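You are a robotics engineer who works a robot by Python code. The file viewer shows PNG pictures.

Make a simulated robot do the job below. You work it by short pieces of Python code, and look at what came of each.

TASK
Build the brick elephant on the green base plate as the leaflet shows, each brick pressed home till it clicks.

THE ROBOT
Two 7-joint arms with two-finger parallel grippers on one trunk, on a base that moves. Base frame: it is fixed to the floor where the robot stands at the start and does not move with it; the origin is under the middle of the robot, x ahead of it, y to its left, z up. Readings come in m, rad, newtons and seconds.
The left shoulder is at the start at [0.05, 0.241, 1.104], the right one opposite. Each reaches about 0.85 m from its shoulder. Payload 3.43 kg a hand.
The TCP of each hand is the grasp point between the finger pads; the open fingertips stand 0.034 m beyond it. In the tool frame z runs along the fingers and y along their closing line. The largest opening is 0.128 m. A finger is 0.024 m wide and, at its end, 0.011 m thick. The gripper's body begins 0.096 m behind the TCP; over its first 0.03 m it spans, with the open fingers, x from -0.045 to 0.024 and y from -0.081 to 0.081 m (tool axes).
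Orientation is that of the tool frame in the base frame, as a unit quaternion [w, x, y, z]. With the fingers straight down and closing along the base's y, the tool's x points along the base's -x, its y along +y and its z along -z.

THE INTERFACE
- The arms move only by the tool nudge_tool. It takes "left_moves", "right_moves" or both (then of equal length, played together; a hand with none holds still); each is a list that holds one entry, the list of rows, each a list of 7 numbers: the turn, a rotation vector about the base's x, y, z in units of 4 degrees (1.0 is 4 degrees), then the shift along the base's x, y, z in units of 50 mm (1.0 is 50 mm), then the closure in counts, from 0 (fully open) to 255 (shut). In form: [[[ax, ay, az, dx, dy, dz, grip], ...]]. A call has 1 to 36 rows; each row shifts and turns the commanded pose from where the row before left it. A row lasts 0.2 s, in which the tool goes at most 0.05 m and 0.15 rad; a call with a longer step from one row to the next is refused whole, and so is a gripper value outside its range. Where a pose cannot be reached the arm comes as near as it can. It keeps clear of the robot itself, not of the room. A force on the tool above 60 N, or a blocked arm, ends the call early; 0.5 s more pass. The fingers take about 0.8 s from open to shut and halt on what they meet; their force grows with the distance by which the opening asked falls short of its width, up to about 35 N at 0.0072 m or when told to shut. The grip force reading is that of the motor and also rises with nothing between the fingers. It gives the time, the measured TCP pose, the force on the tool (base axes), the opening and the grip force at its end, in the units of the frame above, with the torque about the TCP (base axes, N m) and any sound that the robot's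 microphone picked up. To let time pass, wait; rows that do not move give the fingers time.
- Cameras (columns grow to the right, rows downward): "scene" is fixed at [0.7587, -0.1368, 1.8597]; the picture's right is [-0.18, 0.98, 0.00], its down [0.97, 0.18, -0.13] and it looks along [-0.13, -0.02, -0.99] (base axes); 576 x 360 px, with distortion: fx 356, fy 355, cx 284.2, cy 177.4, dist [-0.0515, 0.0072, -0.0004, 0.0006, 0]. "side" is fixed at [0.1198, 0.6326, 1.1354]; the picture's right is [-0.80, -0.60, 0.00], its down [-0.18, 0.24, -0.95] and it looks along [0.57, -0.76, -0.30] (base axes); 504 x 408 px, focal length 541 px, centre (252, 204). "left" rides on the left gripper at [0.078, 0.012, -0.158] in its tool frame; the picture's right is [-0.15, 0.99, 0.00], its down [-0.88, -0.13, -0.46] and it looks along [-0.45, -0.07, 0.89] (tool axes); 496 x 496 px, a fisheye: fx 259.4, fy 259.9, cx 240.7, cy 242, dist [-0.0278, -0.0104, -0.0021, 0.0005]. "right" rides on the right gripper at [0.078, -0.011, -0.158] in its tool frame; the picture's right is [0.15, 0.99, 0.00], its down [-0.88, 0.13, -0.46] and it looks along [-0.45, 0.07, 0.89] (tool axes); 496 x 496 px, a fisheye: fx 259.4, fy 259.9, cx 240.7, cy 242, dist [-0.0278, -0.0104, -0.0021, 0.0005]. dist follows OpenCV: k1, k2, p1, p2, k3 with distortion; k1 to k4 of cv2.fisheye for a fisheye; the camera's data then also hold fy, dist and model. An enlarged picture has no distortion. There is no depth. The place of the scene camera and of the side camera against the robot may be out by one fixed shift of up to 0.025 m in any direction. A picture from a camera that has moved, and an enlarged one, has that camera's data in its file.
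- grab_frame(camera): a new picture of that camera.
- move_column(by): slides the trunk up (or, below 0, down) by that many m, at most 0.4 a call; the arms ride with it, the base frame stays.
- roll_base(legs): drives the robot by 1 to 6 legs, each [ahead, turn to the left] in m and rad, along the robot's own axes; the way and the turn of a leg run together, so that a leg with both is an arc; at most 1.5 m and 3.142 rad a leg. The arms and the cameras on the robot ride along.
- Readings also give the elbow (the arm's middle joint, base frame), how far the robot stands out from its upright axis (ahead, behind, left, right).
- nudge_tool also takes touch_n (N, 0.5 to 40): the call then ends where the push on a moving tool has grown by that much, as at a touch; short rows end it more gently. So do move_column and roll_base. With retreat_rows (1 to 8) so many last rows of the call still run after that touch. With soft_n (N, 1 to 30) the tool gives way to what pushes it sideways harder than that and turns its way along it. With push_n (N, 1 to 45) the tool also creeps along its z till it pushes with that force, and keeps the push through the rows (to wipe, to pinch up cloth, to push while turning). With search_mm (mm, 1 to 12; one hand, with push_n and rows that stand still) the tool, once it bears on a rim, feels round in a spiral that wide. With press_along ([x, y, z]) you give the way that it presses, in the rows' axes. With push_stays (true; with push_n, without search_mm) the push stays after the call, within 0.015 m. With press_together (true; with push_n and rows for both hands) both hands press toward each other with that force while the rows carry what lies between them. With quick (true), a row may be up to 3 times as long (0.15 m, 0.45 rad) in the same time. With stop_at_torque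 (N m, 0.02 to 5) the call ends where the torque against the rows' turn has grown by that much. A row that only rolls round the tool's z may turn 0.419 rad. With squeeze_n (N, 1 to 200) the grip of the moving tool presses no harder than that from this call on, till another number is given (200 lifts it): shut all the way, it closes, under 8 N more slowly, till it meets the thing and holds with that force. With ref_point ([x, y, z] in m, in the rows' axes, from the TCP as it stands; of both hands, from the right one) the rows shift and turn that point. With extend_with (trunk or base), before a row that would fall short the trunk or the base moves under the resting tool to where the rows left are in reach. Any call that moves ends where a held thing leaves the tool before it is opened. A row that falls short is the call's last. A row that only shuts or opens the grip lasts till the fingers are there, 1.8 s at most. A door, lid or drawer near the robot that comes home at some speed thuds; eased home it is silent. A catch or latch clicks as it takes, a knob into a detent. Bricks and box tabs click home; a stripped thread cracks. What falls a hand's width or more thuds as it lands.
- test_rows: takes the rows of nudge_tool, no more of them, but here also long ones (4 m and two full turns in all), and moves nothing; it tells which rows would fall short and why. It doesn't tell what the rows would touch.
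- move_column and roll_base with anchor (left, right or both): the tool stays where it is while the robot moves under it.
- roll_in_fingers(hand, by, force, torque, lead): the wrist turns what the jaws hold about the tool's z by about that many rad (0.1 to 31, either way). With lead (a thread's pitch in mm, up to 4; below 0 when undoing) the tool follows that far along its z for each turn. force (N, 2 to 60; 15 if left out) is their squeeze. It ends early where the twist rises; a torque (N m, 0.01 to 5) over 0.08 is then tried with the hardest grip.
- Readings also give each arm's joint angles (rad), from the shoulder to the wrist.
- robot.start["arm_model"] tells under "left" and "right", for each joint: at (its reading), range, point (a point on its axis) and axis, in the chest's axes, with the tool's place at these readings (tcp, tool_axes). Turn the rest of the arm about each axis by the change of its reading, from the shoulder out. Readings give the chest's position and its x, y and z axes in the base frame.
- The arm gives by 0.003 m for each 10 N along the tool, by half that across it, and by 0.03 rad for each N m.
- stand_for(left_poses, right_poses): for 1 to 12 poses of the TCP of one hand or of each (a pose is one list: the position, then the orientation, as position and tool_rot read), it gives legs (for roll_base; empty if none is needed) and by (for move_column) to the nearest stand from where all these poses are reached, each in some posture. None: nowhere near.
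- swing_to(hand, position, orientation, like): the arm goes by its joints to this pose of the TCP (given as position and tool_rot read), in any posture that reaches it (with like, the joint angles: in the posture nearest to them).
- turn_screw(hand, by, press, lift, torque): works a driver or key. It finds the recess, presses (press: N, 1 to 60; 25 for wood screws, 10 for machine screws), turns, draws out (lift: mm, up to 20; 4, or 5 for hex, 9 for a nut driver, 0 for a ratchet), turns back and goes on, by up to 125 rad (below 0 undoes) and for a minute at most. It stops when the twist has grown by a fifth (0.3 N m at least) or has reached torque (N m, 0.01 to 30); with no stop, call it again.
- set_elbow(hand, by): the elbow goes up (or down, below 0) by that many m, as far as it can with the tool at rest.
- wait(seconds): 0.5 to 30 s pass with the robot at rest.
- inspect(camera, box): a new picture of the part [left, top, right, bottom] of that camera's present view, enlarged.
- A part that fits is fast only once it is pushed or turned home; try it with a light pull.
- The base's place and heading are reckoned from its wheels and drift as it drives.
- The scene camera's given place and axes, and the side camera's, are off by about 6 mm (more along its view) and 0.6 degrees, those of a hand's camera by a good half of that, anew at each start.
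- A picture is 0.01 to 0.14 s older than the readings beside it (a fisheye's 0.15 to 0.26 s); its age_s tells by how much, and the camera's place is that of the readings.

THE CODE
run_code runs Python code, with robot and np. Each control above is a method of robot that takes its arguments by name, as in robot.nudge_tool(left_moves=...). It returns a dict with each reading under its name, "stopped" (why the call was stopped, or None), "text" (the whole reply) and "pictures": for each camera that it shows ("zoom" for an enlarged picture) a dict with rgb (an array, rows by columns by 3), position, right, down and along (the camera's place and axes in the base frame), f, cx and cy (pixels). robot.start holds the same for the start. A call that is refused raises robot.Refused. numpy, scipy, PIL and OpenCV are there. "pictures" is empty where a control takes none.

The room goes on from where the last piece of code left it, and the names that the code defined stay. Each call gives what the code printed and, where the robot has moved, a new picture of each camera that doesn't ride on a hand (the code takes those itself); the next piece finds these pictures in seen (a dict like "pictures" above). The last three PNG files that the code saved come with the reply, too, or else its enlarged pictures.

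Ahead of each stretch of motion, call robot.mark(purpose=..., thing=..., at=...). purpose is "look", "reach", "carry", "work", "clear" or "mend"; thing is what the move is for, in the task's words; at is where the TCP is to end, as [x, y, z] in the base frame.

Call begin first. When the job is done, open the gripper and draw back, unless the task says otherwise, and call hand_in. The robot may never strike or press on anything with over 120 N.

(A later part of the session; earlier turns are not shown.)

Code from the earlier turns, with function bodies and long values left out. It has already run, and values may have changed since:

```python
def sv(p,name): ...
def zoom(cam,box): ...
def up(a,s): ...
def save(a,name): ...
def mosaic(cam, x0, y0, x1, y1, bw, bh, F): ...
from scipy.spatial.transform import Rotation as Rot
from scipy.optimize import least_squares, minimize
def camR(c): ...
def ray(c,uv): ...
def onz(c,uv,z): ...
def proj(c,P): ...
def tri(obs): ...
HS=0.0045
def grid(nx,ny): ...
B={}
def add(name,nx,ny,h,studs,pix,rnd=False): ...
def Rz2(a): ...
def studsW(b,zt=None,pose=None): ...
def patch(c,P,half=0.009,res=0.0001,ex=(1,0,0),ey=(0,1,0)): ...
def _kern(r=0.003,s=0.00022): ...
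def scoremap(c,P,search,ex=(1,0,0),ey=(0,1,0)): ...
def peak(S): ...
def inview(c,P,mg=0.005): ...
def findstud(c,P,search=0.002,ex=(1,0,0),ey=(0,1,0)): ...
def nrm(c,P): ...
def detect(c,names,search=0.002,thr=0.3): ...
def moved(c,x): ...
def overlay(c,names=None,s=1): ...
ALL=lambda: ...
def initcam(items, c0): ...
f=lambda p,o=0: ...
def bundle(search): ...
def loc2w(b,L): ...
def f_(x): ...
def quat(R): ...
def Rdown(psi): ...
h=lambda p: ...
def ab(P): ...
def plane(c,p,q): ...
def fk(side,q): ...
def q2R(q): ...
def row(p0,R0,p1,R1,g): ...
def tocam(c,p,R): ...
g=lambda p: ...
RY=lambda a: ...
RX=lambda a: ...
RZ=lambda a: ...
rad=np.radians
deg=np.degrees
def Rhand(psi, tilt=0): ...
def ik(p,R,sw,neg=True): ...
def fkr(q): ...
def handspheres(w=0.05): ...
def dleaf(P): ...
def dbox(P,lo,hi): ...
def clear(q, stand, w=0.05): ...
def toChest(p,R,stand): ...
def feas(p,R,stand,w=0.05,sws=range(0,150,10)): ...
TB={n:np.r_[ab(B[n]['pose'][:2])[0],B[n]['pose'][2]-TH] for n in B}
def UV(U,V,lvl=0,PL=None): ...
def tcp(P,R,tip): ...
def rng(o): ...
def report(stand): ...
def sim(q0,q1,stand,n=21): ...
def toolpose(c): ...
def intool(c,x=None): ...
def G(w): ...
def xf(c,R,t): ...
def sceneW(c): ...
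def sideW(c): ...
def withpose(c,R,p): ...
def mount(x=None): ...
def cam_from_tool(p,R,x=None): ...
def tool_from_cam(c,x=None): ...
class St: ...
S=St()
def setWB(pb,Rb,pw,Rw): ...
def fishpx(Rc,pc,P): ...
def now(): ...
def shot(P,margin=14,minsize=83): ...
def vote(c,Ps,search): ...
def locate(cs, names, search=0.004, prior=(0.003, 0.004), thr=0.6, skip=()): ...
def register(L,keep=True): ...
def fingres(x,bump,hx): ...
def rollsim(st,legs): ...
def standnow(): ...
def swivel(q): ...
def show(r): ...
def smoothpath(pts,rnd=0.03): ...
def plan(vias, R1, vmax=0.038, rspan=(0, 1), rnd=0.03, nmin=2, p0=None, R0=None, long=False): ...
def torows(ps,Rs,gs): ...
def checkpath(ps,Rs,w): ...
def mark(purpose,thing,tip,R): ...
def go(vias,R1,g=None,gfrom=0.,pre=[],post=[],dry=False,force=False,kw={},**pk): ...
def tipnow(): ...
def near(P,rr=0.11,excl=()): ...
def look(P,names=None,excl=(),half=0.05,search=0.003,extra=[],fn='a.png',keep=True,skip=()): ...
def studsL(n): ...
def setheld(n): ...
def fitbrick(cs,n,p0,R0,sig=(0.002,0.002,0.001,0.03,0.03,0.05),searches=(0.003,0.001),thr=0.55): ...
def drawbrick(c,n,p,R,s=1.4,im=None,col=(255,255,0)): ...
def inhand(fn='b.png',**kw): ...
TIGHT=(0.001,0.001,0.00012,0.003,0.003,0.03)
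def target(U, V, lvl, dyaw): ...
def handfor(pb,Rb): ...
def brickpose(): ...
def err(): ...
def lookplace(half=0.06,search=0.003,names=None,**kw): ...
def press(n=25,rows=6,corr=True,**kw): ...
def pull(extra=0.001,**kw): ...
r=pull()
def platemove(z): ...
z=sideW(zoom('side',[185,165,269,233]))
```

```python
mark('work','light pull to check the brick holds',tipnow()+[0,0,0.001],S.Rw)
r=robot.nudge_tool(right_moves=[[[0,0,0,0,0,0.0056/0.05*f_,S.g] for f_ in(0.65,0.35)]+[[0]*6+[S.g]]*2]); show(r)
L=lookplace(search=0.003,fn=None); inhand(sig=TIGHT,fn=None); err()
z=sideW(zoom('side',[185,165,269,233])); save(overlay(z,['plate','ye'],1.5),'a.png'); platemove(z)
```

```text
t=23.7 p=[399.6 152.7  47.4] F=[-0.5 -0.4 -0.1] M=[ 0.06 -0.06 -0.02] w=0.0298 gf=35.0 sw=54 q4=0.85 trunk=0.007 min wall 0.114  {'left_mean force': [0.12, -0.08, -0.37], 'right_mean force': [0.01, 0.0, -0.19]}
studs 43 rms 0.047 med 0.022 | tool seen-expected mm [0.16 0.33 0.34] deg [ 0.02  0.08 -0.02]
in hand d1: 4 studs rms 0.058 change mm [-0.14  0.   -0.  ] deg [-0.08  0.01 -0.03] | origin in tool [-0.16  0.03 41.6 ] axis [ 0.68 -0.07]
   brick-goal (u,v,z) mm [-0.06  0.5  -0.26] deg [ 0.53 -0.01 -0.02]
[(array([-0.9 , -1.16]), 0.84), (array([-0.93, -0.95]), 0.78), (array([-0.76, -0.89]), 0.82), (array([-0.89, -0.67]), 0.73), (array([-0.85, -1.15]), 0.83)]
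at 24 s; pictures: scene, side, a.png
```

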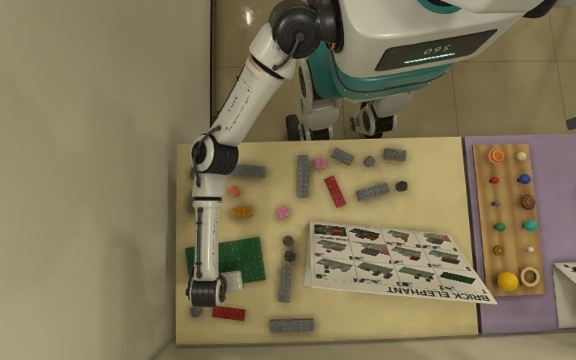

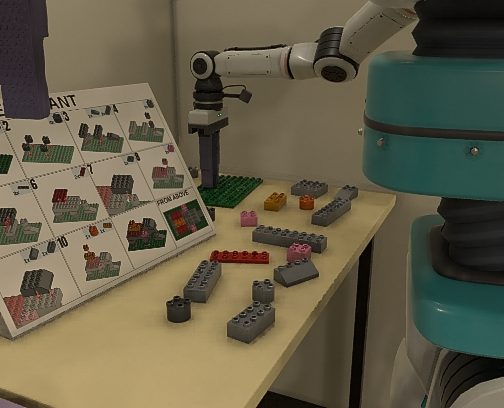

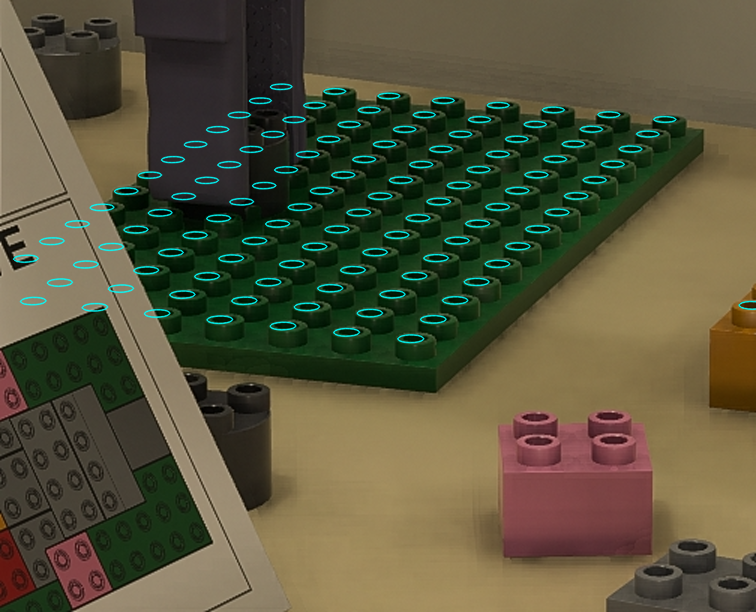

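```python
S.at={}
def syncbuilt():
    for n,g_ in S.at.items():
        pt,Rt=target(*g_); B[n]['pose']=np.r_[pt[:2],np.arctan2(Rt[1,0],Rt[0,0])]; B[n]['z0']=pt[2]
def trackplate(fn=None):
    z=sideW(zoom('side',[185,165,269,233])); b=B['plate']
    for sr in(0.004,0.0015):
        ob=[]; Ps=studsW(b); idx=[i for i in range(112) if i%8>=5 or i<16]
        d=vote(z,Ps[idx],sr) if sr>0.002 else np.zeros(3)
        for i in idx:
            Q,sc=findstud(z,Ps[i]+d,0.0015)
            if sc>0.68: ob.append((i,nrm(z,Q)[0]))
        if len(ob)<6: print('plate not seen'); return
        I=[o[0] for o in ob]; N=np.array([o[1] for o in ob])
        r=least_squares(lambda x:((nrm(z,studsW(b,pose=x)[I])-N)*1.15/0.00005).ravel(),b['pose'],loss='soft_l1',x_scale=0.001); b['pose']=r.x
    print('plate moved mm/deg',((b['pose']-TB['plate'])*[1000,1000,180/np.pi]).round(2),len(ob)); syncbuilt()
    if fn: save(overlay(z,['plate']+S.built,1.5),fn)
def outline(n):
    b=B[n]
    if b['rnd']: t=np.linspace(0,2*np.pi,40); L_=0.016*np.c_[np.cos(t),np.sin(t)]
    else:
        hx,hy=b['nx']*0.008-0.0004,b['ny']*0.008-0.0004; t=np.linspace(-1,1,40)
        L_=np.vstack([np.c_[t*hx,0*t+s_*hy] for s_ in(-1,1)]+[np.c_[0*t+s_*hx,t*hy] for s_ in(-1,1)])
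    return L_@Rz2(b['pose'][2]).T+b['pose'][:2]
def fingerclear(tip,R,w,excl):
    ey=R[:2,1]/np.linalg.norm(R[:2,1]); ex=np.array([ey[1],-ey[0]]); o={}
    for n in B:
        if n in excl or n=='plate' or B[n].get('z0',0)+B[n]['h']+HS<tip[2]-0.012*abs(R[2,0])-0.001: continue
        Q=outline(n)-tip[:2]; Q=np.c_[Q@ex,np.abs(Q@ey),0*Q[:,0]]
        d=dbox(Q,np.array([-0.013,w/2,-1]),np.array([0.013,w/2+0.012,1])).min()
        if d<0.015: o[n]=round(float(d)*1000,1)
    return o
def release(w,up_=0.035,unload=0.00055,thing='brick'):
    n=S.held; F=S.R@np.array(S.r['right_ft_force']); d=max(F[2]-1,0)*unload
    g=G(w); m=max(3,int(np.ceil(up_/0.014))); sv_=np.sin(np.pi*(np.arange(m)+0.5)/m); sv_/=sv_.sum()
    rows=([[0,0,0,0,0,d/0.05*f_,S.g] for f_ in(0.6,0.4)] if d>0.0005 else [])+[[0]*6+[g]]+[[0,0,0,0,0,float(up_*f_/0.05),g] for f_ in sv_]
    mark('clear',thing,tipnow()+[0,0,up_],S.Rw)
    r=robot.nudge_tool(right_moves=[rows]); S.g=g; show(r)
    S.at[n]=S.goal; S.built.append(n); S.loose.remove(n); S.held=None; trackplate(); syncbuilt()
def seated(n,fn='c.png'):
    now(); b=B[n]; pt,Rt=target(*S.at[n]); L=look(pt+[0,0,0.012],names=['plate']+[m for m in S.built if m!=n],half=0.06,fn=None,keep=False)
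    z=shot(studsW(b),16); cs=L['cs']+[z]
    f_=fitbrick(cs,n,pt,Rt,sig=(0.002,0.002,0.004,0.02,0.02,0.03))
    if f_ is None: return
    p,R,x,k_,e=f_; print(f'   seated {n}: {k_} studs rms {e:.3f} off mm {(x[:3]*1000).round(2)} deg {deg(x[3:]).round(2)}')
    if fn: save(drawbrick(L['cs'][0],n,pt,Rt,1.2),fn)
def setheld(n):
    b=B[n]; Rb=RZ(b['pose'][2]); pb=np.r_[b['pose'][:2],b.get('z0',0)]
    S.held=n; S.hp=S.Rw.T@(pb-S.p); S.hR=S.Rw.T@Rb; S.hp0,S.hR0=S.hp.copy(),S.hR.copy()
def inhand(fn=None,anchor=False,sig=TIGHT,**kw):
    n=S.held; P=S.p+(S.hp+studsL(n)@S.hR.T)@S.Rw.T
    cs=[shot(P,16)]
    if B[n]['nx']>4: cs+=[shot(P[:len(P)//2],16),shot(P[len(P)//2:],16)]
    cs=[intool(c) for c in cs]
    p,R,x,k_,e=fitbrick(cs,n,S.hp0,S.hR0,sig=sig,**kw); S.hp,S.hR=p,R
    if anchor: S.hp0,S.hR0=p.copy(),R.copy()
    print(f'   in hand {n}: {k_} studs rms {e:.3f} change mm {(x[:3]*1000).round(2)} deg {deg(x[3:]).round(2)} | origin in tool {(p*1000).round(2)} axis {deg(np.arcsin(R[:2,2])).round(2)}')
    if fn: save(drawbrick(cs[0],n,p,R,1.2),fn)
def graspof(n,dpsi,tilt=0,tipz=0.008,off=(0,0)):
    b=B[n]; R=Rhand(b['pose'][2]+rad(dpsi),rad(tilt)); xy=b['pose'][:2]+Rz2(b['pose'][2])@np.array(off)
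    tip=np.r_[xy,tipz]
    # keep the pad's middle over the brick's middle when leaning
    if tilt: zc=(tipz+b['h'])/2; tip[:2]+=R[:2,2]/-R[2,2]*(zc-tipz)
    return tip,R
release(0.044,0.037,thing='dark round brick (leg)')
seated('d1')
tip,R=graspof('d2',-90); print(fingerclear(tip,R,0.044,['d2']))
t0=tipnow()
mark('reach','second dark round brick (leg)',tip+[0,0,0.028],R)
vias=[np.r_[0.17,0.27,0.06],np.r_[0.15,0.62,0.055],tip+[0,0,0.028]]
r=go(vias,R,rnd=0.12,vmax=0.045)
L=look(np.r_[B['d2']['pose'][:2],0.02],names=S.loose,half=0.07,search=0.005); print(tipnow()-tip)
```

```text
t=25.3 p=[400.7 154.4  86.2] F=[-0.2  0.4 -0.5] M=[-0.03 -0.   -0.03] w=0.0438 gf=0.1 sw=54 q4=0.94 trunk=0.007 min wall 0.115  
plate moved mm/deg [ 0.24  0.29 -0.03] 52
studs 53 rms 0.047 med 0.026 | tool seen-expected mm [-0.92 -1.76 -4.28] deg [-0.02  0.1  -0.01]
   seated d1: 12 studs rms 0.034 off mm [ 0.07 -0.13 -0.09] deg [-0.31 -0.04  0.06]
{'a6': 5.5}
t=29.4 p=[151.6 683.4  69. ] F=[-0.3  1.1 -0.3] M=[ 0.04  0.02 -0.02] w=0.0438 gf=0.0 sw=52 q4=1.65 trunk=0.007 min body 0.104  
studs 9 rms 0.039 med 0.025 | tool seen-expected mm [-0.02  0.23  4.49] deg [ 0.01 -0.02  0.06]
[0.     0.     0.0315]
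at 29 s; pictures: scene, side, c.png, a.png
```

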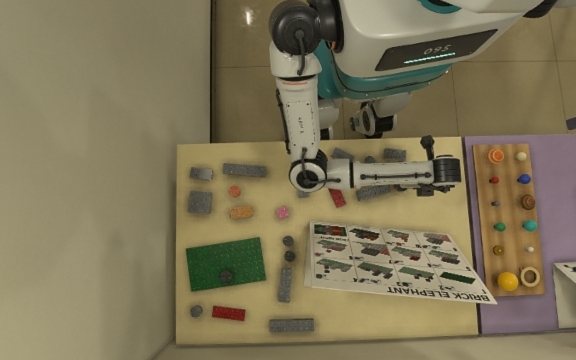

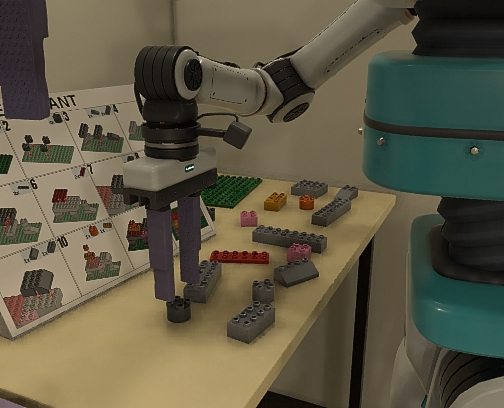

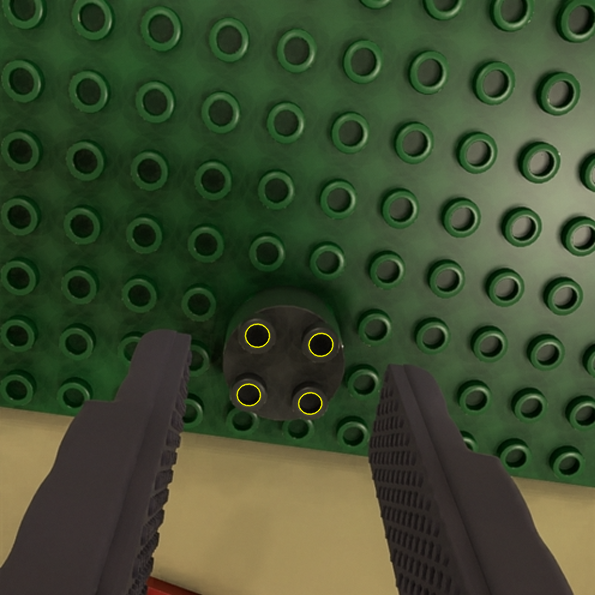

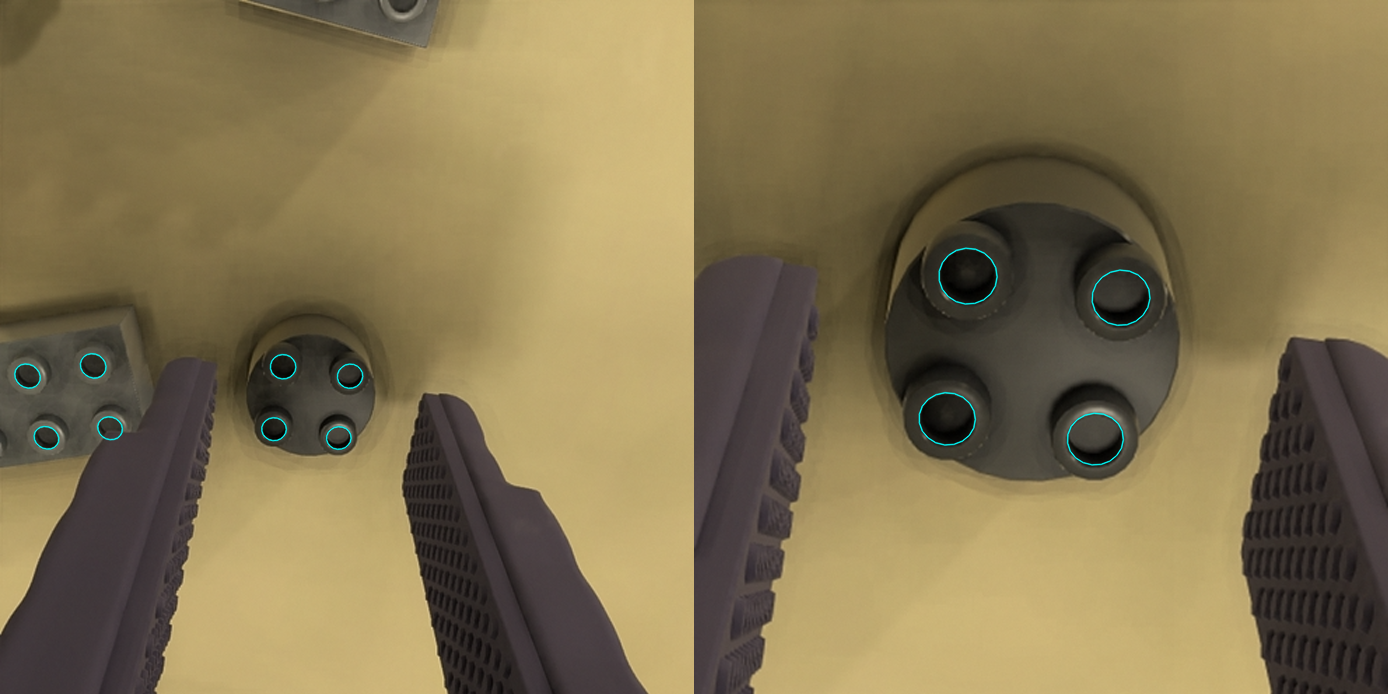

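```python
print(S.raw['age_s'],tipnow())
r=robot.wait(seconds=0.5); show(r); print(S.raw['age_s'])
L=look(np.r_[B['d2']['pose'][:2],0.02],names=S.loose,half=0.07,search=0.003,extra=[studsW(B['24']),studsW(B['g1'])],fn=None); print(tipnow()-tip)
for o in S.obs:
    pw,Rw=tool_from_cam(withpose({},*o['cam'])); Rr=RZ(rad(-12.25)); print(o['ep'],o['n'],(pw*1000).round(1),((pw-Rr@o['pb'])*1000).round(1),deg(Rot.from_matrix(Rw@o['Rb'].T@Rr.T).as_rotvec()).round(2))
save(np.zeros((8,8,3),np.uint8),'z.png')
```

```text
0.188 [0.1515 0.6837 0.0395]
t=29.9 p=[150.5 684.1  73.1] F=[-0.1 -0.3  0.1] M=[-0.02 -0.02  0.  ] w=0.0438 gf=0.1 sw=52 q4=1.66 trunk=0.007 min body 0.104  {'left_mean force': [-0.13, -0.03, -0.29], 'right_mean force': [-0.09, -0.05, 0.18]}
0.199
studs 22 rms 0.039 med 0.026 | tool seen-expected mm [ 0.89 -0.06  0.66] deg [ 0.11 -0.16 -0.16]
[-0.0001  0.0006  0.0318]
0 53 [-144.8  195.   294.4] [-449.   622.3 -760. ] [-0.04  0.01 -0.24]
0 113 [-144.8  194.5  414.2] [-449.6  622.1 -760.8] [ 0.01  0.01 -0.11]
1 21 [109.4 326.5  91.1] [-448.3  621.9 -760.2] [-0.01 -0.12  0.29]
1 19 [106.2 317.5  41.6] [-448.6  622.1 -759. ] [-0.06 -0.08  0.08]
1 40 [400.4 151.   60.8] [-449.4  621.5 -759.6] [ 0.02  0.15 -0.03]
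1 41 [399.2 153.7  52.6] [-448.6  624.4 -761. ] [0.08 0.04 0.01]
1 42 [399.8 152.9  47.7] [-448.7  622.5 -760.2] [0.06 0.1  0.  ]
1 48 [399.7 152.9  47.7] [-447.9  623.3 -760.1] [0.04 0.24 0.05]
1 43 [399.7 152.8  47.7] [-447.9  623.3 -760.1] [0.06 0.17 0.06]
1 43 [399.7 153.   47.7] [-447.8  623.6 -759.8] [0.02 0.08 0.04]
1 9 [151.6 683.6  73.5] [-449.1  621.9 -759.5] [ 0.01 -0.02  0.1 ]
1 22 [151.3 684.1  73.8] [-448.2  621.9 -758.9] [ 0.11 -0.16 -0.06]
at 30 s; pictures: scene, side, z.png
```

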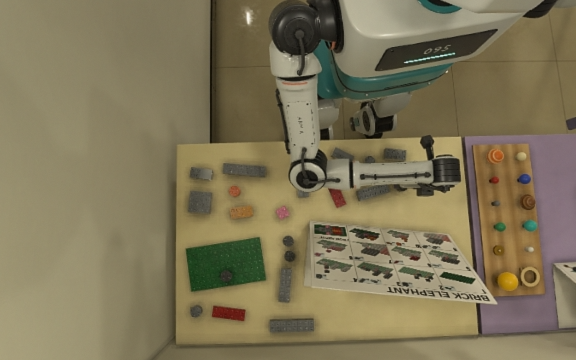

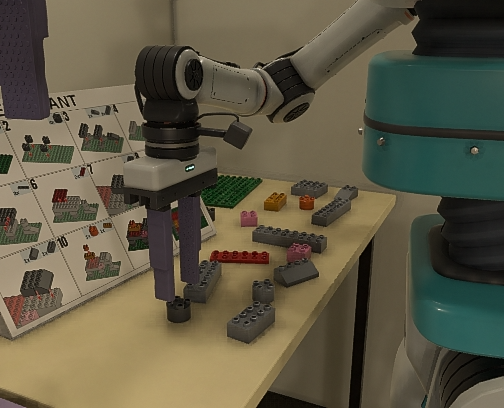

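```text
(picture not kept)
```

```python
S.R=RZ(rad(-12.23)); S.t=np.array([-0.4485,0.6222,-0.7597])
S.t=S.t+0.5*(S.p-(S.R@S.pb+S.t))
def look(P,names=None,excl=(),half=0.05,search=0.003,extra=[],fn='a.png',keep=True,skip=(),gain=0.3):
    now(); P=np.array(P,float); names=near(P,0.16,excl) if names is None else [n for n in names if n not in excl]
    cs=[shot(P+np.array([[x,y,0] for x in(-hh,hh) for y in(-hh,hh)]),0) for hh in(half,0.025)]+[shot(e) for e in extra]
    L=locate(cs,names,search,skip=skip)
    if L is None: return None
    pw,Rw=register(L,keep); S.t=S.t+gain*(pw-S.p); S.p=pw; S.Rw=Rw; S.L=L
    if fn: save(np.hstack([overlay(c,names,1.0) for c in L['cs'][:2]]),fn)
    return L
def others(n,k_=2):
    o=sorted([m for m in S.loose if m!=n],key=lambda m:np.linalg.norm(B[m]['pose'][:2]-B[n]['pose'][:2])); return [studsW(B[m]) for m in o[:k_] if np.linalg.norm(B[m]['pose'][:2]-B[n]['pose'][:2])<0.16]
def grasp(n,tip,R,thing,g=255,via=True):
    mark('reach',thing,tip,R); t0=tipnow()
    go(([tip+[0,0,0.7*(t0[2]-tip[2])]] if via and np.linalg.norm((t0-tip)[:2])>0.0015 else [])+[tip],R,vmax=0.015,rnd=0.008,rspan=(0,0.6),post=[g,g])
    L=look(np.r_[B[n]['pose'][:2],0.02],names=S.loose,excl=[n],half=0.07,extra=others(n),fn=None)
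    print('   tip-aim mm',((tipnow()-tip)*1000).round(2)); setheld(n); inhand(anchor=True,fn='b.png')
def carry(goal,vias,thing,hover=0.011,zc=None,look_=True,**pk):
    S.goal=goal; pt,Rt=target(*goal); tip,R=handfor(pt+[0,0,hover],Rt); t0=tipnow()
    zc=max(0.06,tip[2]+0.03) if zc is None else zc
    vs=[np.r_[t0[:2],min(zc,t0[2]+0.05)]]+[np.r_[v,zc] if len(v)==2 else np.array(v) for v in vias]+[np.r_[tip[:2],zc],tip]
    mark('carry',thing,tip,R); pk.setdefault('rspan',(0.1,0.88)); pk.setdefault('rnd',0.05); pk.setdefault('vmax',0.045)
    go(vs,R,post=[S.g],**pk)
    if look_ and not pk.get('dry'): lookplace(fn=None); inhand(); err()
def align(hh=0.006,**kw):
    pt,Rt=target(*S.goal); tip,R=handfor(pt+[0,0,hh],Rt)
    go([tip],R,vmax=0.008,post=[S.g]); lookplace(search=0.003,**kw); inhand(); return err()
grasp('d2',tip,R,'second dark round brick (leg)')
carry((2,6,0,np.pi),[(0.16,0.36),(0.3,0.22)],'dark round brick (leg)')
e,a=align()
```

```text
t=32.0 p=[151.5 684.   42.4] F=[ 0.2 -0.5 -0.7] M=[-0.02  0.01  0.  ] w=0.0296 gf=34.6 sw=53 q4=1.59 trunk=0.007 min body 0.109  {'left_mean force': [-0.27, -0.23, 0.22], 'right_mean force': [0.23, -0.28, -0.14]}
studs 24 rms 0.025 med 0.014 | tool seen-expected mm [ 0.19 -0.06 -0.92] deg [-0.05  0.02 -0.02]
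   tip-aim mm [ 0.09  0.11 -0.56]
   in hand d2: 4 studs rms 0.059 change mm [ 0.3   0.05 -0.01] deg [-0.01  0.05 -0.14] | origin in tool [ 0.11  0.2  41.45] axis [ 0.18 -0.24]
t=36.5 p=[389.8 231.3  58.5] F=[0.3 0.3 0.7] M=[-0.02  0.02 -0.04] w=0.0296 gf=34.8 sw=79 q4=1.14 trunk=0.007 min leaf 0.081  
studs 30 rms 0.040 med 0.023 | tool seen-expected mm [-0.89  0.09 -0.63] deg [0.22 0.15 0.08]
   in hand d2: 4 studs rms 0.071 change mm [-0.04  0.03  0.  ] deg [-0.1  -0.    0.07] | origin in tool [ 0.09  0.16 41.45] axis [ 0.28 -0.24]
   brick-goal (u,v,z) mm [ 1.   -0.58 10.03] deg [0.35 0.04 0.02]
t=37.2 p=[388.7 233.2  54.3] F=[-0.3  0.7 -0.1] M=[ 0.    0.01 -0.03] w=0.0296 gf=34.6 sw=79 q4=1.12 trunk=0.007 min leaf 0.081  
studs 28 rms 0.037 med 0.025 | tool seen-expected mm [ 1.43 -0.47  0.12] deg [ 0.16  0.09 -0.03]
   in hand d2: 4 studs rms 0.071 change mm [-0.04  0.03  0.  ] deg [-0.1  -0.    0.12] | origin in tool [ 0.1   0.16 41.45] axis [ 0.28 -0.24]
   brick-goal (u,v,z) mm [-0.16  0.37  6.61] deg [-0.18  0.07 -0.04]
at 37 s; pictures: scene, side, b.png, a.png
```

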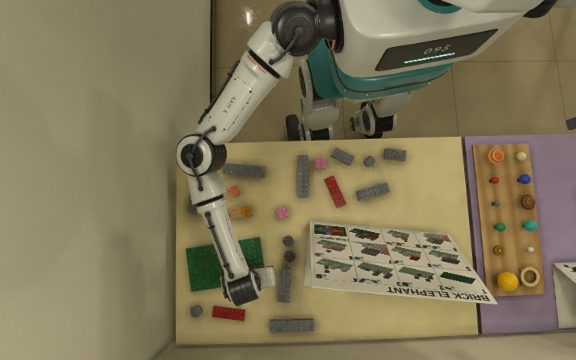

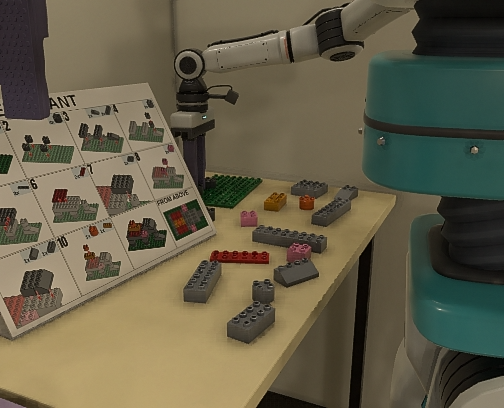

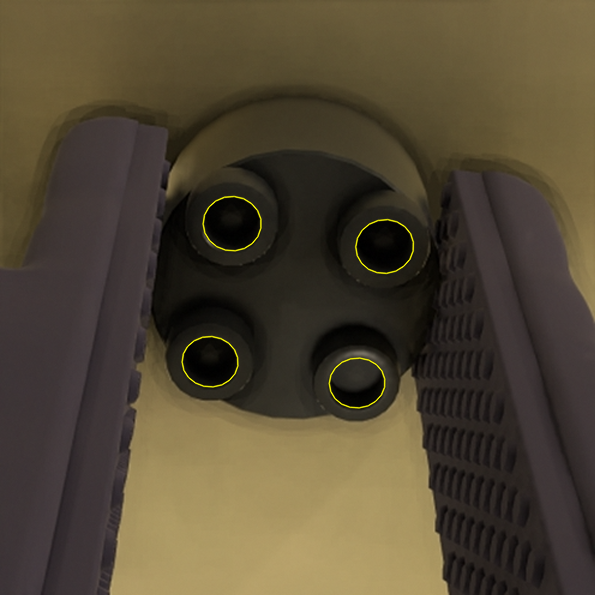

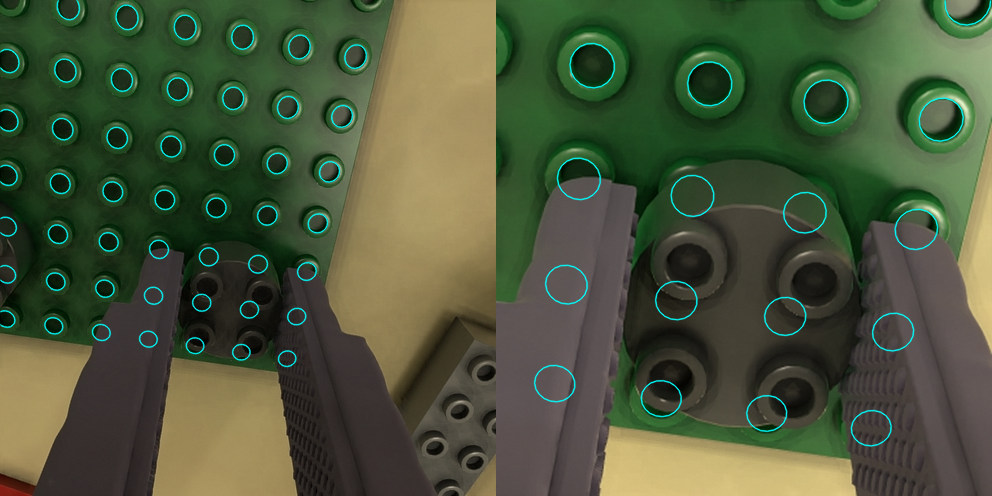

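```python
def pressed(n=22,rows=7,**kw):
    r=press(n,rows,**kw); lookplace(fn='a.png'); inhand(sig=(0.001,0.001,0.0004,0.004,0.004,0.03)); e,a=err()
    return 'click' in str(r.get('heard','')) and e[2]<0.7 and np.abs(e[:2]).max()<1.0
if pressed(20):
    release(0.042,0.037,thing='dark round brick (leg)'); seated('d2')
    for n_,dp,tl in(('d3',-90,12),('d3',-90,15)):
        tip,R=graspof(n_,dp,tl,0.0095); print(fingerclear(tip,R,0.042,[n_]))
        for dz in(0,0.03): print(checkpath([tip-0.034*R[:,2]+[0,0,dz]],[R],0.042),checkpath([tip-(0.034+dz)*R[:,2]],[R],0.042))
```

```text
t=38.8 p=[390.6 232.4  48.5] F=[-4.2  0.3 20.7] M=[-0.01  0.19  0.06] w=0.0296 gf=34.8 sw=79 q4=1.08 trunk=0.007 min leaf 0.083  {'left_mean force': [-0.04, 0.05, -0.09], 'right_mean force': [-2.68, -0.72, 15.83], 'heard': 'click'}
studs 33 rms 0.054 med 0.037 | tool seen-expected mm [-0.7   0.29 -0.85] deg [-0.25  0.38  0.01]
   in hand d2: 4 studs rms 0.064 change mm [-0.04  0.05  0.02] deg [-0.2  -0.    0.16] | origin in tool [ 0.07  0.15 41.43] axis [ 0.38 -0.24]
   brick-goal (u,v,z) mm [ 0.    0.13 -0.18] deg [-0.21 -0.17 -0.05]
t=40.7 p=[389.8 232.2  85.7] F=[0.1 0.4 0.7] M=[ 0.   -0.03  0.03] w=0.0418 gf=0.0 sw=78 q4=1.18 trunk=0.006 min leaf 0.077  
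plate moved mm/deg [-0.31  0.19 -0.02] 52
studs 42 rms 0.039 med 0.026 | tool seen-expected mm [-0.19  1.15 -0.8 ] deg [-0.01 -0.    0.06]
   seated d2: 12 studs rms 0.017 off mm [ 0.05 -0.24 -0.38] deg [-0.48 -0.11 -0.03]
{}
{'wall': 0.104, 'back': 0.281, 'leaf': 0.017, 'body': 0.236, 'table': 0.204} {'wall': 0.104, 'back': 0.281, 'leaf': 0.017, 'body': 0.236, 'table': 0.204}
{'wall': 0.098, 'back': 0.281, 'leaf': 0.017, 'body': 0.238, 'table': 0.213} {'wall': 0.096, 'back': 0.288, 'leaf': 0.017, 'body': 0.233, 'table': 0.212}
{}
{'wall': 0.1, 'back': 0.289, 'leaf': 0.017, 'body': 0.23, 'table': 0.201} {'wall': 0.1, 'back': 0.289, 'leaf': 0.017, 'body': 0.23, 'table': 0.201}
{'wall': 0.094, 'back': 0.289, 'leaf': 0.017, 'body': 0.232, 'table': 0.21} {'wall': 0.092, 'back': 0.297, 'leaf': 0.018, 'body': 0.225, 'table': 0.209}
at 41 s; pictures: scene, side, a.png, c.png
```

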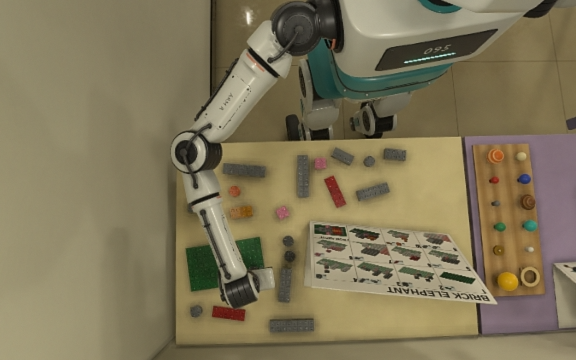

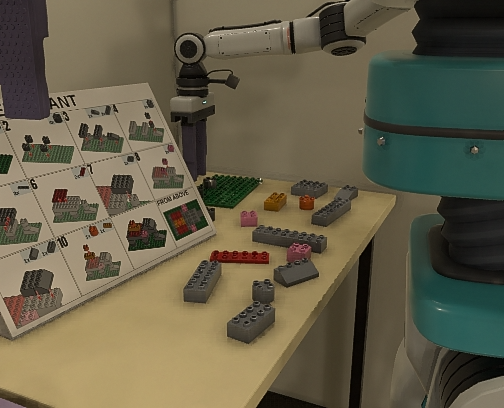

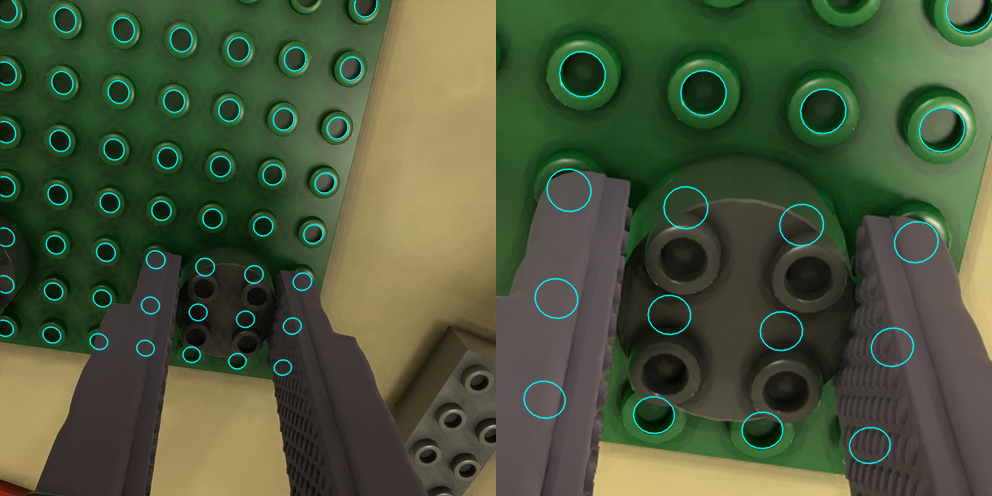

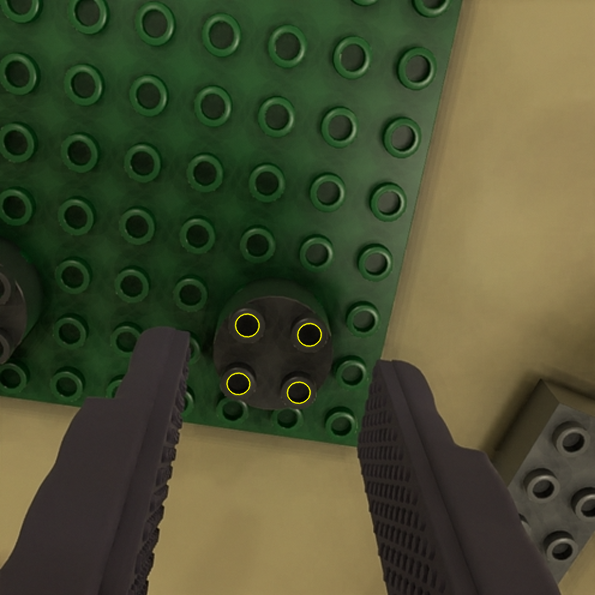

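```python
def handspheres(w=0.05):
    L=[]
    for y in np.linspace(-0.046,0.046,5):
        for z in(-0.118,): L.append([0,y,z,0.025])
    for y in np.linspace(-0.064,0.064,7):
        for x in(-0.02,0.02):
            for z in(-0.1,-0.12,-0.136): L.append([x,y,z,0.006])
    for s in(-1,1):
        for z in np.linspace(0.028,-0.10,9):
            for x in(-0.006,0.006): L.append([x,s*(w/2+(0.005 if z>-0.01 else 0.01)),z,0.008])
    L+= [[-0.028,0,-0.115,0.025],[0,0,-0.165,0.038],[0,0,-0.2,0.038],[0,0,-0.236,0.048],[0.085,-0.011,-0.168,0.027],[0.05,-0.005,-0.165,0.02]]
    return np.array(L)
def reach(n,tip,R,vias,thing,w=None,hover=0.028,**pk):
    mark('reach',thing,tip+[0,0,hover],R); pk.setdefault('rnd',0.08); pk.setdefault('vmax',0.045)
    g=S.g if w is None else G(w)
    go([np.array(v,float) for v in vias]+[tip+[0,0,hover]],R,g=g,post=[g],**pk)
    if pk.get('dry'): return
    look(np.r_[B[n]['pose'][:2],0.02],names=S.loose,half=0.07,search=0.004,extra=others(n)); print('   tip-aim mm',((tipnow()-tip)*1000).round(2))
tip,R=graspof('d3',-90,15,0.010)
reach('d3',tip,R,[(0.31,0.26,0.05)],'third dark round brick (leg)',dry=True,rspan=(0,0.8))
reach('d3',tip,R,[(0.31,0.26,0.05)],'third dark round brick (leg)',rspan=(0,0.8))
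z=zoom('side',[130,90,290,240]); save(up(z['rgb'],1.5),'c.png')
```

```text
7 rows {'wall': 0.081, 'back': 0.164, 'leaf': 0.02, 'body': 0.222, 'table': 0.21} every row is in reach
t=42.3 p=[297.1 336.6  72.2] F=[-0.2  0.1 -0.1] M=[-0.02 -0.01  0.01] w=0.0418 gf=0.1 sw=83 q4=1.94 trunk=0.006 min leaf 0.020  
studs 30 rms 0.055 med 0.044 | tool seen-expected mm [-0.47 -2.27 -0.63] deg [-0.03  0.13 -0.08]
   tip-aim mm [-0.02 -2.07 28.75]
at 42 s; pictures: scene, side, a.png, c.png
```

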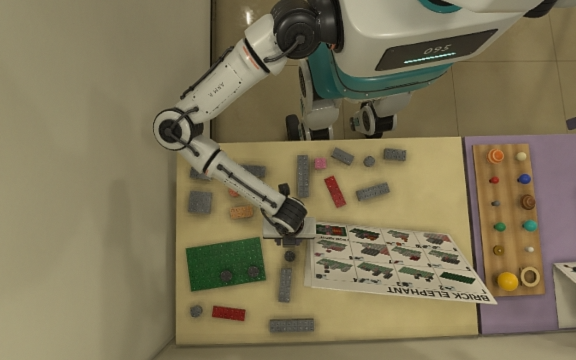

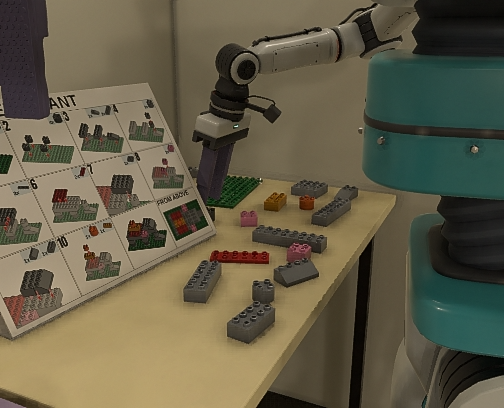

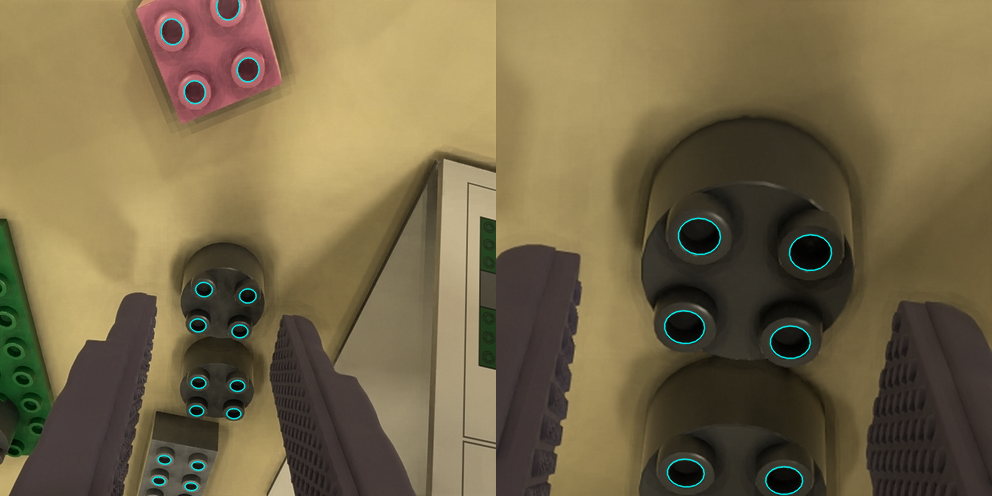

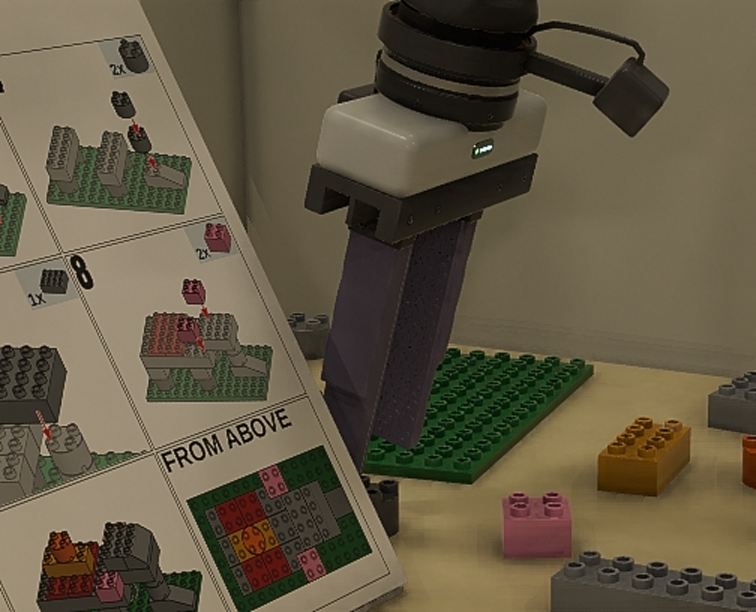

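```python
grasp('d3',tip,R,'third dark round brick (leg)')
carry((7,2,0,np.pi),[],'dark round brick (leg)',zc=0.055)
e,a=align()
```

```text
t=44.2 p=[296.7 338.   42.2] F=[-0.5  0.2  0.5] M=[-0.01 -0.02 -0.02] w=0.0298 gf=34.6 sw=83 q4=1.88 trunk=0.006 min leaf 0.025  {'left_mean force': [-0.12, -0.01, -0.28], 'right_mean force': [0.15, -0.07, -0.21]}
studs 20 rms 0.058 med 0.042 | tool seen-expected mm [-0.05  0.34  0.15] deg [-0.01  0.07 -0.1 ]
   tip-aim mm [ 0.02  2.39 -0.51]
   in hand d3: 4 studs rms 0.043 change mm [ 2.19 -0.05 -0.02] deg [-0.03 -0.01  0.12] | origin in tool [ 3.51 -0.26 42.9 ] axis [-14.83   0.4 ]
t=46.7 p=[327.7 142.7  58.3] F=[ 0.  -0.3  0.1] M=[0.01 0.02 0.  ] w=0.0298 gf=34.6 sw=101 q4=1.54 trunk=0.006 min wall 0.049  
studs 50 rms 0.050 med 0.021 | tool seen-expected mm [-0.7   1.43  0.96] deg [ 0.13 -0.08  0.03]
   in hand d3: 4 studs rms 0.056 change mm [-0.02  0.09 -0.03] deg [-0.01 -0.   -0.02] | origin in tool [ 3.61 -0.27 42.91] axis [-14.82   0.4 ]
   brick-goal (u,v,z) mm [-0.19 -0.8  10.52] deg [ 0.41 -0.25 -0.13]
t=47.5 p=[328.8 143.1  55.2] F=[ 0.4 -0.9  0. ] M=[ 0.02 -0.    0.01] w=0.0298 gf=34.8 sw=100 q4=1.51 trunk=0.006 min wall 0.051  
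studs 51 rms 0.051 med 0.024 | tool seen-expected mm [ 0.15 -0.15  0.26] deg [0.07 0.11 0.  ]
   in hand d3: 4 studs rms 0.054 change mm [-0.02  0.09 -0.03] deg [-0.01 -0.   -0.01] | origin in tool [ 3.61 -0.28 42.91] axis [-14.82   0.4 ]
   brick-goal (u,v,z) mm [1.16 0.68 6.67] deg [-0.07 -0.19  0.37]
at 48 s; pictures: scene, side, b.png, a.png
```

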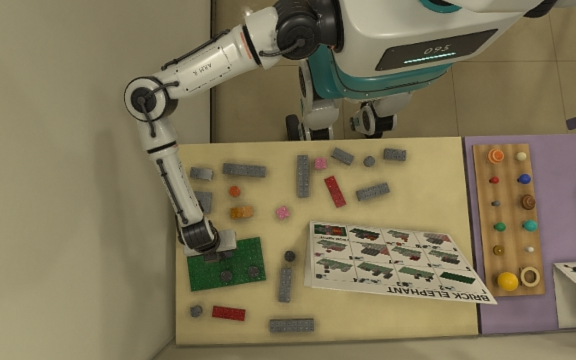

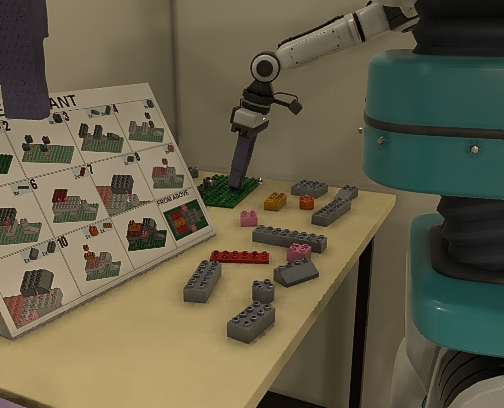

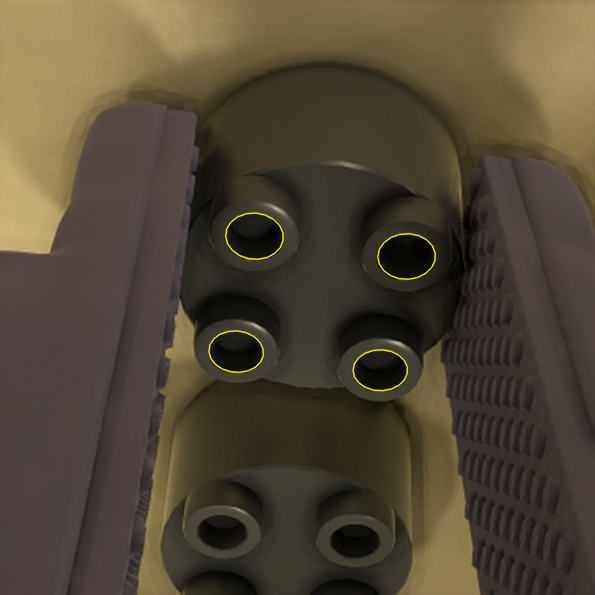

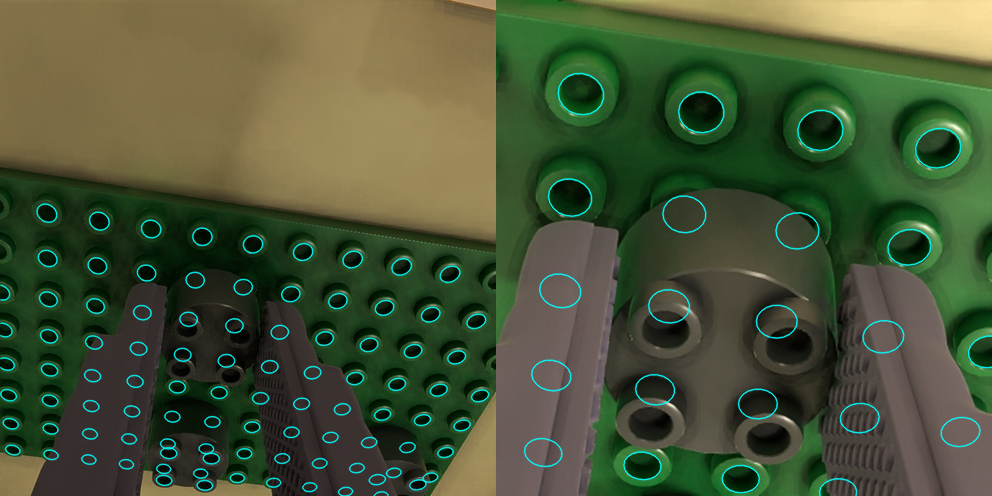

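```python
def press(n=25,rows=6,corr=True,**kw):
    pb,Rb=brickpose(); pt,Rt=target(*S.goal); tip,R=handfor(pt+[0,0,pb[2]-pt[2]],Rt); p1=tip-0.034*R[:,2]
    mark('work','press the brick home',handfor(pt,Rt)[0],R)
    rr=(torows([S.p,p1],[S.Rw,R],[S.g]) if corr else [[0]*6+[S.g]])+[[0]*6+[S.g]]*(rows-1)
    r=robot.nudge_tool(right_moves=[rr],push_n=n,press_along=[0,0,-1],**kw); show(r); return r
def carry(goal,vias,thing,hover=0.0075,zc=None,look_=True,**pk):
    S.goal=goal; pt,Rt=target(*goal); tip,R=handfor(pt+[0,0,hover],Rt); t0=tipnow()
    zc=max(0.06,tip[2]+0.03) if zc is None else zc
    vs=[np.r_[t0[:2],min(zc,t0[2]+pk.pop('lift',0.05))]]+[np.r_[v,zc] if len(v)==2 else np.array(v) for v in vias]+[np.r_[tip[:2],zc],tip]
    mark('carry',thing,tip,R); pk.setdefault('rspan',(0.1,0.88)); pk.setdefault('rnd',0.05); pk.setdefault('vmax',0.045)
    go(vs,R,post=[S.g]*3,**pk)
    if look_ and not pk.get('dry'): lookplace(); inhand(); return err()
def reach(n,tip,R,vias,thing,w=None,hover=0.028,**pk):
    mark('reach',thing,tip+[0,0,hover],R); pk.setdefault('rnd',0.08); pk.setdefault('vmax',0.045)
    g=S.g if w is None else G(w)
    go([np.array(v,float) for v in vias]+[tip+[0,0,hover]],R,g=g,post=[g]*3,**pk)
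    if pk.get('dry'): return
    look(np.r_[B[n]['pose'][:2],0.02],names=S.loose,half=0.07,search=0.004,extra=others(n)); print('   tip-aim mm',((tipnow()-tip)*1000).round(2))
if pressed(20):
    release(0.039,0.035,thing='dark round brick (leg)'); seated('d3')
    for tl in(10,13,16):
        tip,R=graspof('d4',0,tl,0.0095); print(fingerclear(tip,R,0.039,['d4']))
        for dz in(0,0.03): print(checkpath([tip-0.034*R[:,2]+[0,0,dz]],[R],0.039))
```

```text
t=49.1 p=[328.8 143.7  48.2] F=[-4.4  0.  20. ] M=[-0.01  0.06 -0.04] w=0.0298 gf=34.7 sw=100 q4=1.50 trunk=0.006 min wall 0.053  {'left_mean force': [-0.05, 0.09, -0.18], 'right_mean force': [-3.29, -0.73, 15.01], 'heard': 'click'}
studs 47 rms 0.042 med 0.023 | tool seen-expected mm [-0.73  0.12  0.45] deg [0.06 0.04 0.07]
   in hand d3: 4 studs rms 0.042 change mm [ 0.03 -0.29 -0.35] deg [ 0.05 -0.01  0.11] | origin in tool [ 3.34 -0.22 43.31] axis [-14.88   0.39]
   brick-goal (u,v,z) mm [-0.03  0.66 -0.42] deg [ 0.48  0.14 -0.09]
t=51.1 p=[328.4 144.   82.3] F=[ 1.  -1.1 -0.9] M=[-0.02 -0.01 -0.02] w=0.039 gf=0.0 sw=99 q4=1.57 trunk=0.005 min wall 0.046  
plate moved mm/deg [-0.14  0.58 -0.08] 41
studs 60 rms 0.036 med 0.019 | tool seen-expected mm [-0.27  0.96 -3.6 ] deg [0.08 0.05 0.02]
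   seated d3: 12 studs rms 0.015 off mm [-0.04 -0.44 -0.47] deg [-0.13 -0.14 -0.05]
{'b6': 3.6}
{'wall': 0.129, 'back': 0.186, 'leaf': 0.024, 'body': 0.248, 'table': 0.225}
{'wall': 0.122, 'back': 0.186, 'leaf': 0.021, 'body': 0.255, 'table': 0.235}
{'b6': 3.7}
{'wall': 0.125, 'back': 0.186, 'leaf': 0.032, 'body': 0.249, 'table': 0.225}
{'wall': 0.118, 'back': 0.186, 'leaf': 0.029, 'body': 0.257, 'table': 0.235}
{'b6': 3.7}
{'wall': 0.122, 'back': 0.186, 'leaf': 0.039, 'body': 0.251, 'table': 0.225}
{'wall': 0.115, 'back': 0.186, 'leaf': 0.037, 'body': 0.258, 'table': 0.234}
at 51 s; pictures: scene, side, a.png, c.png
```

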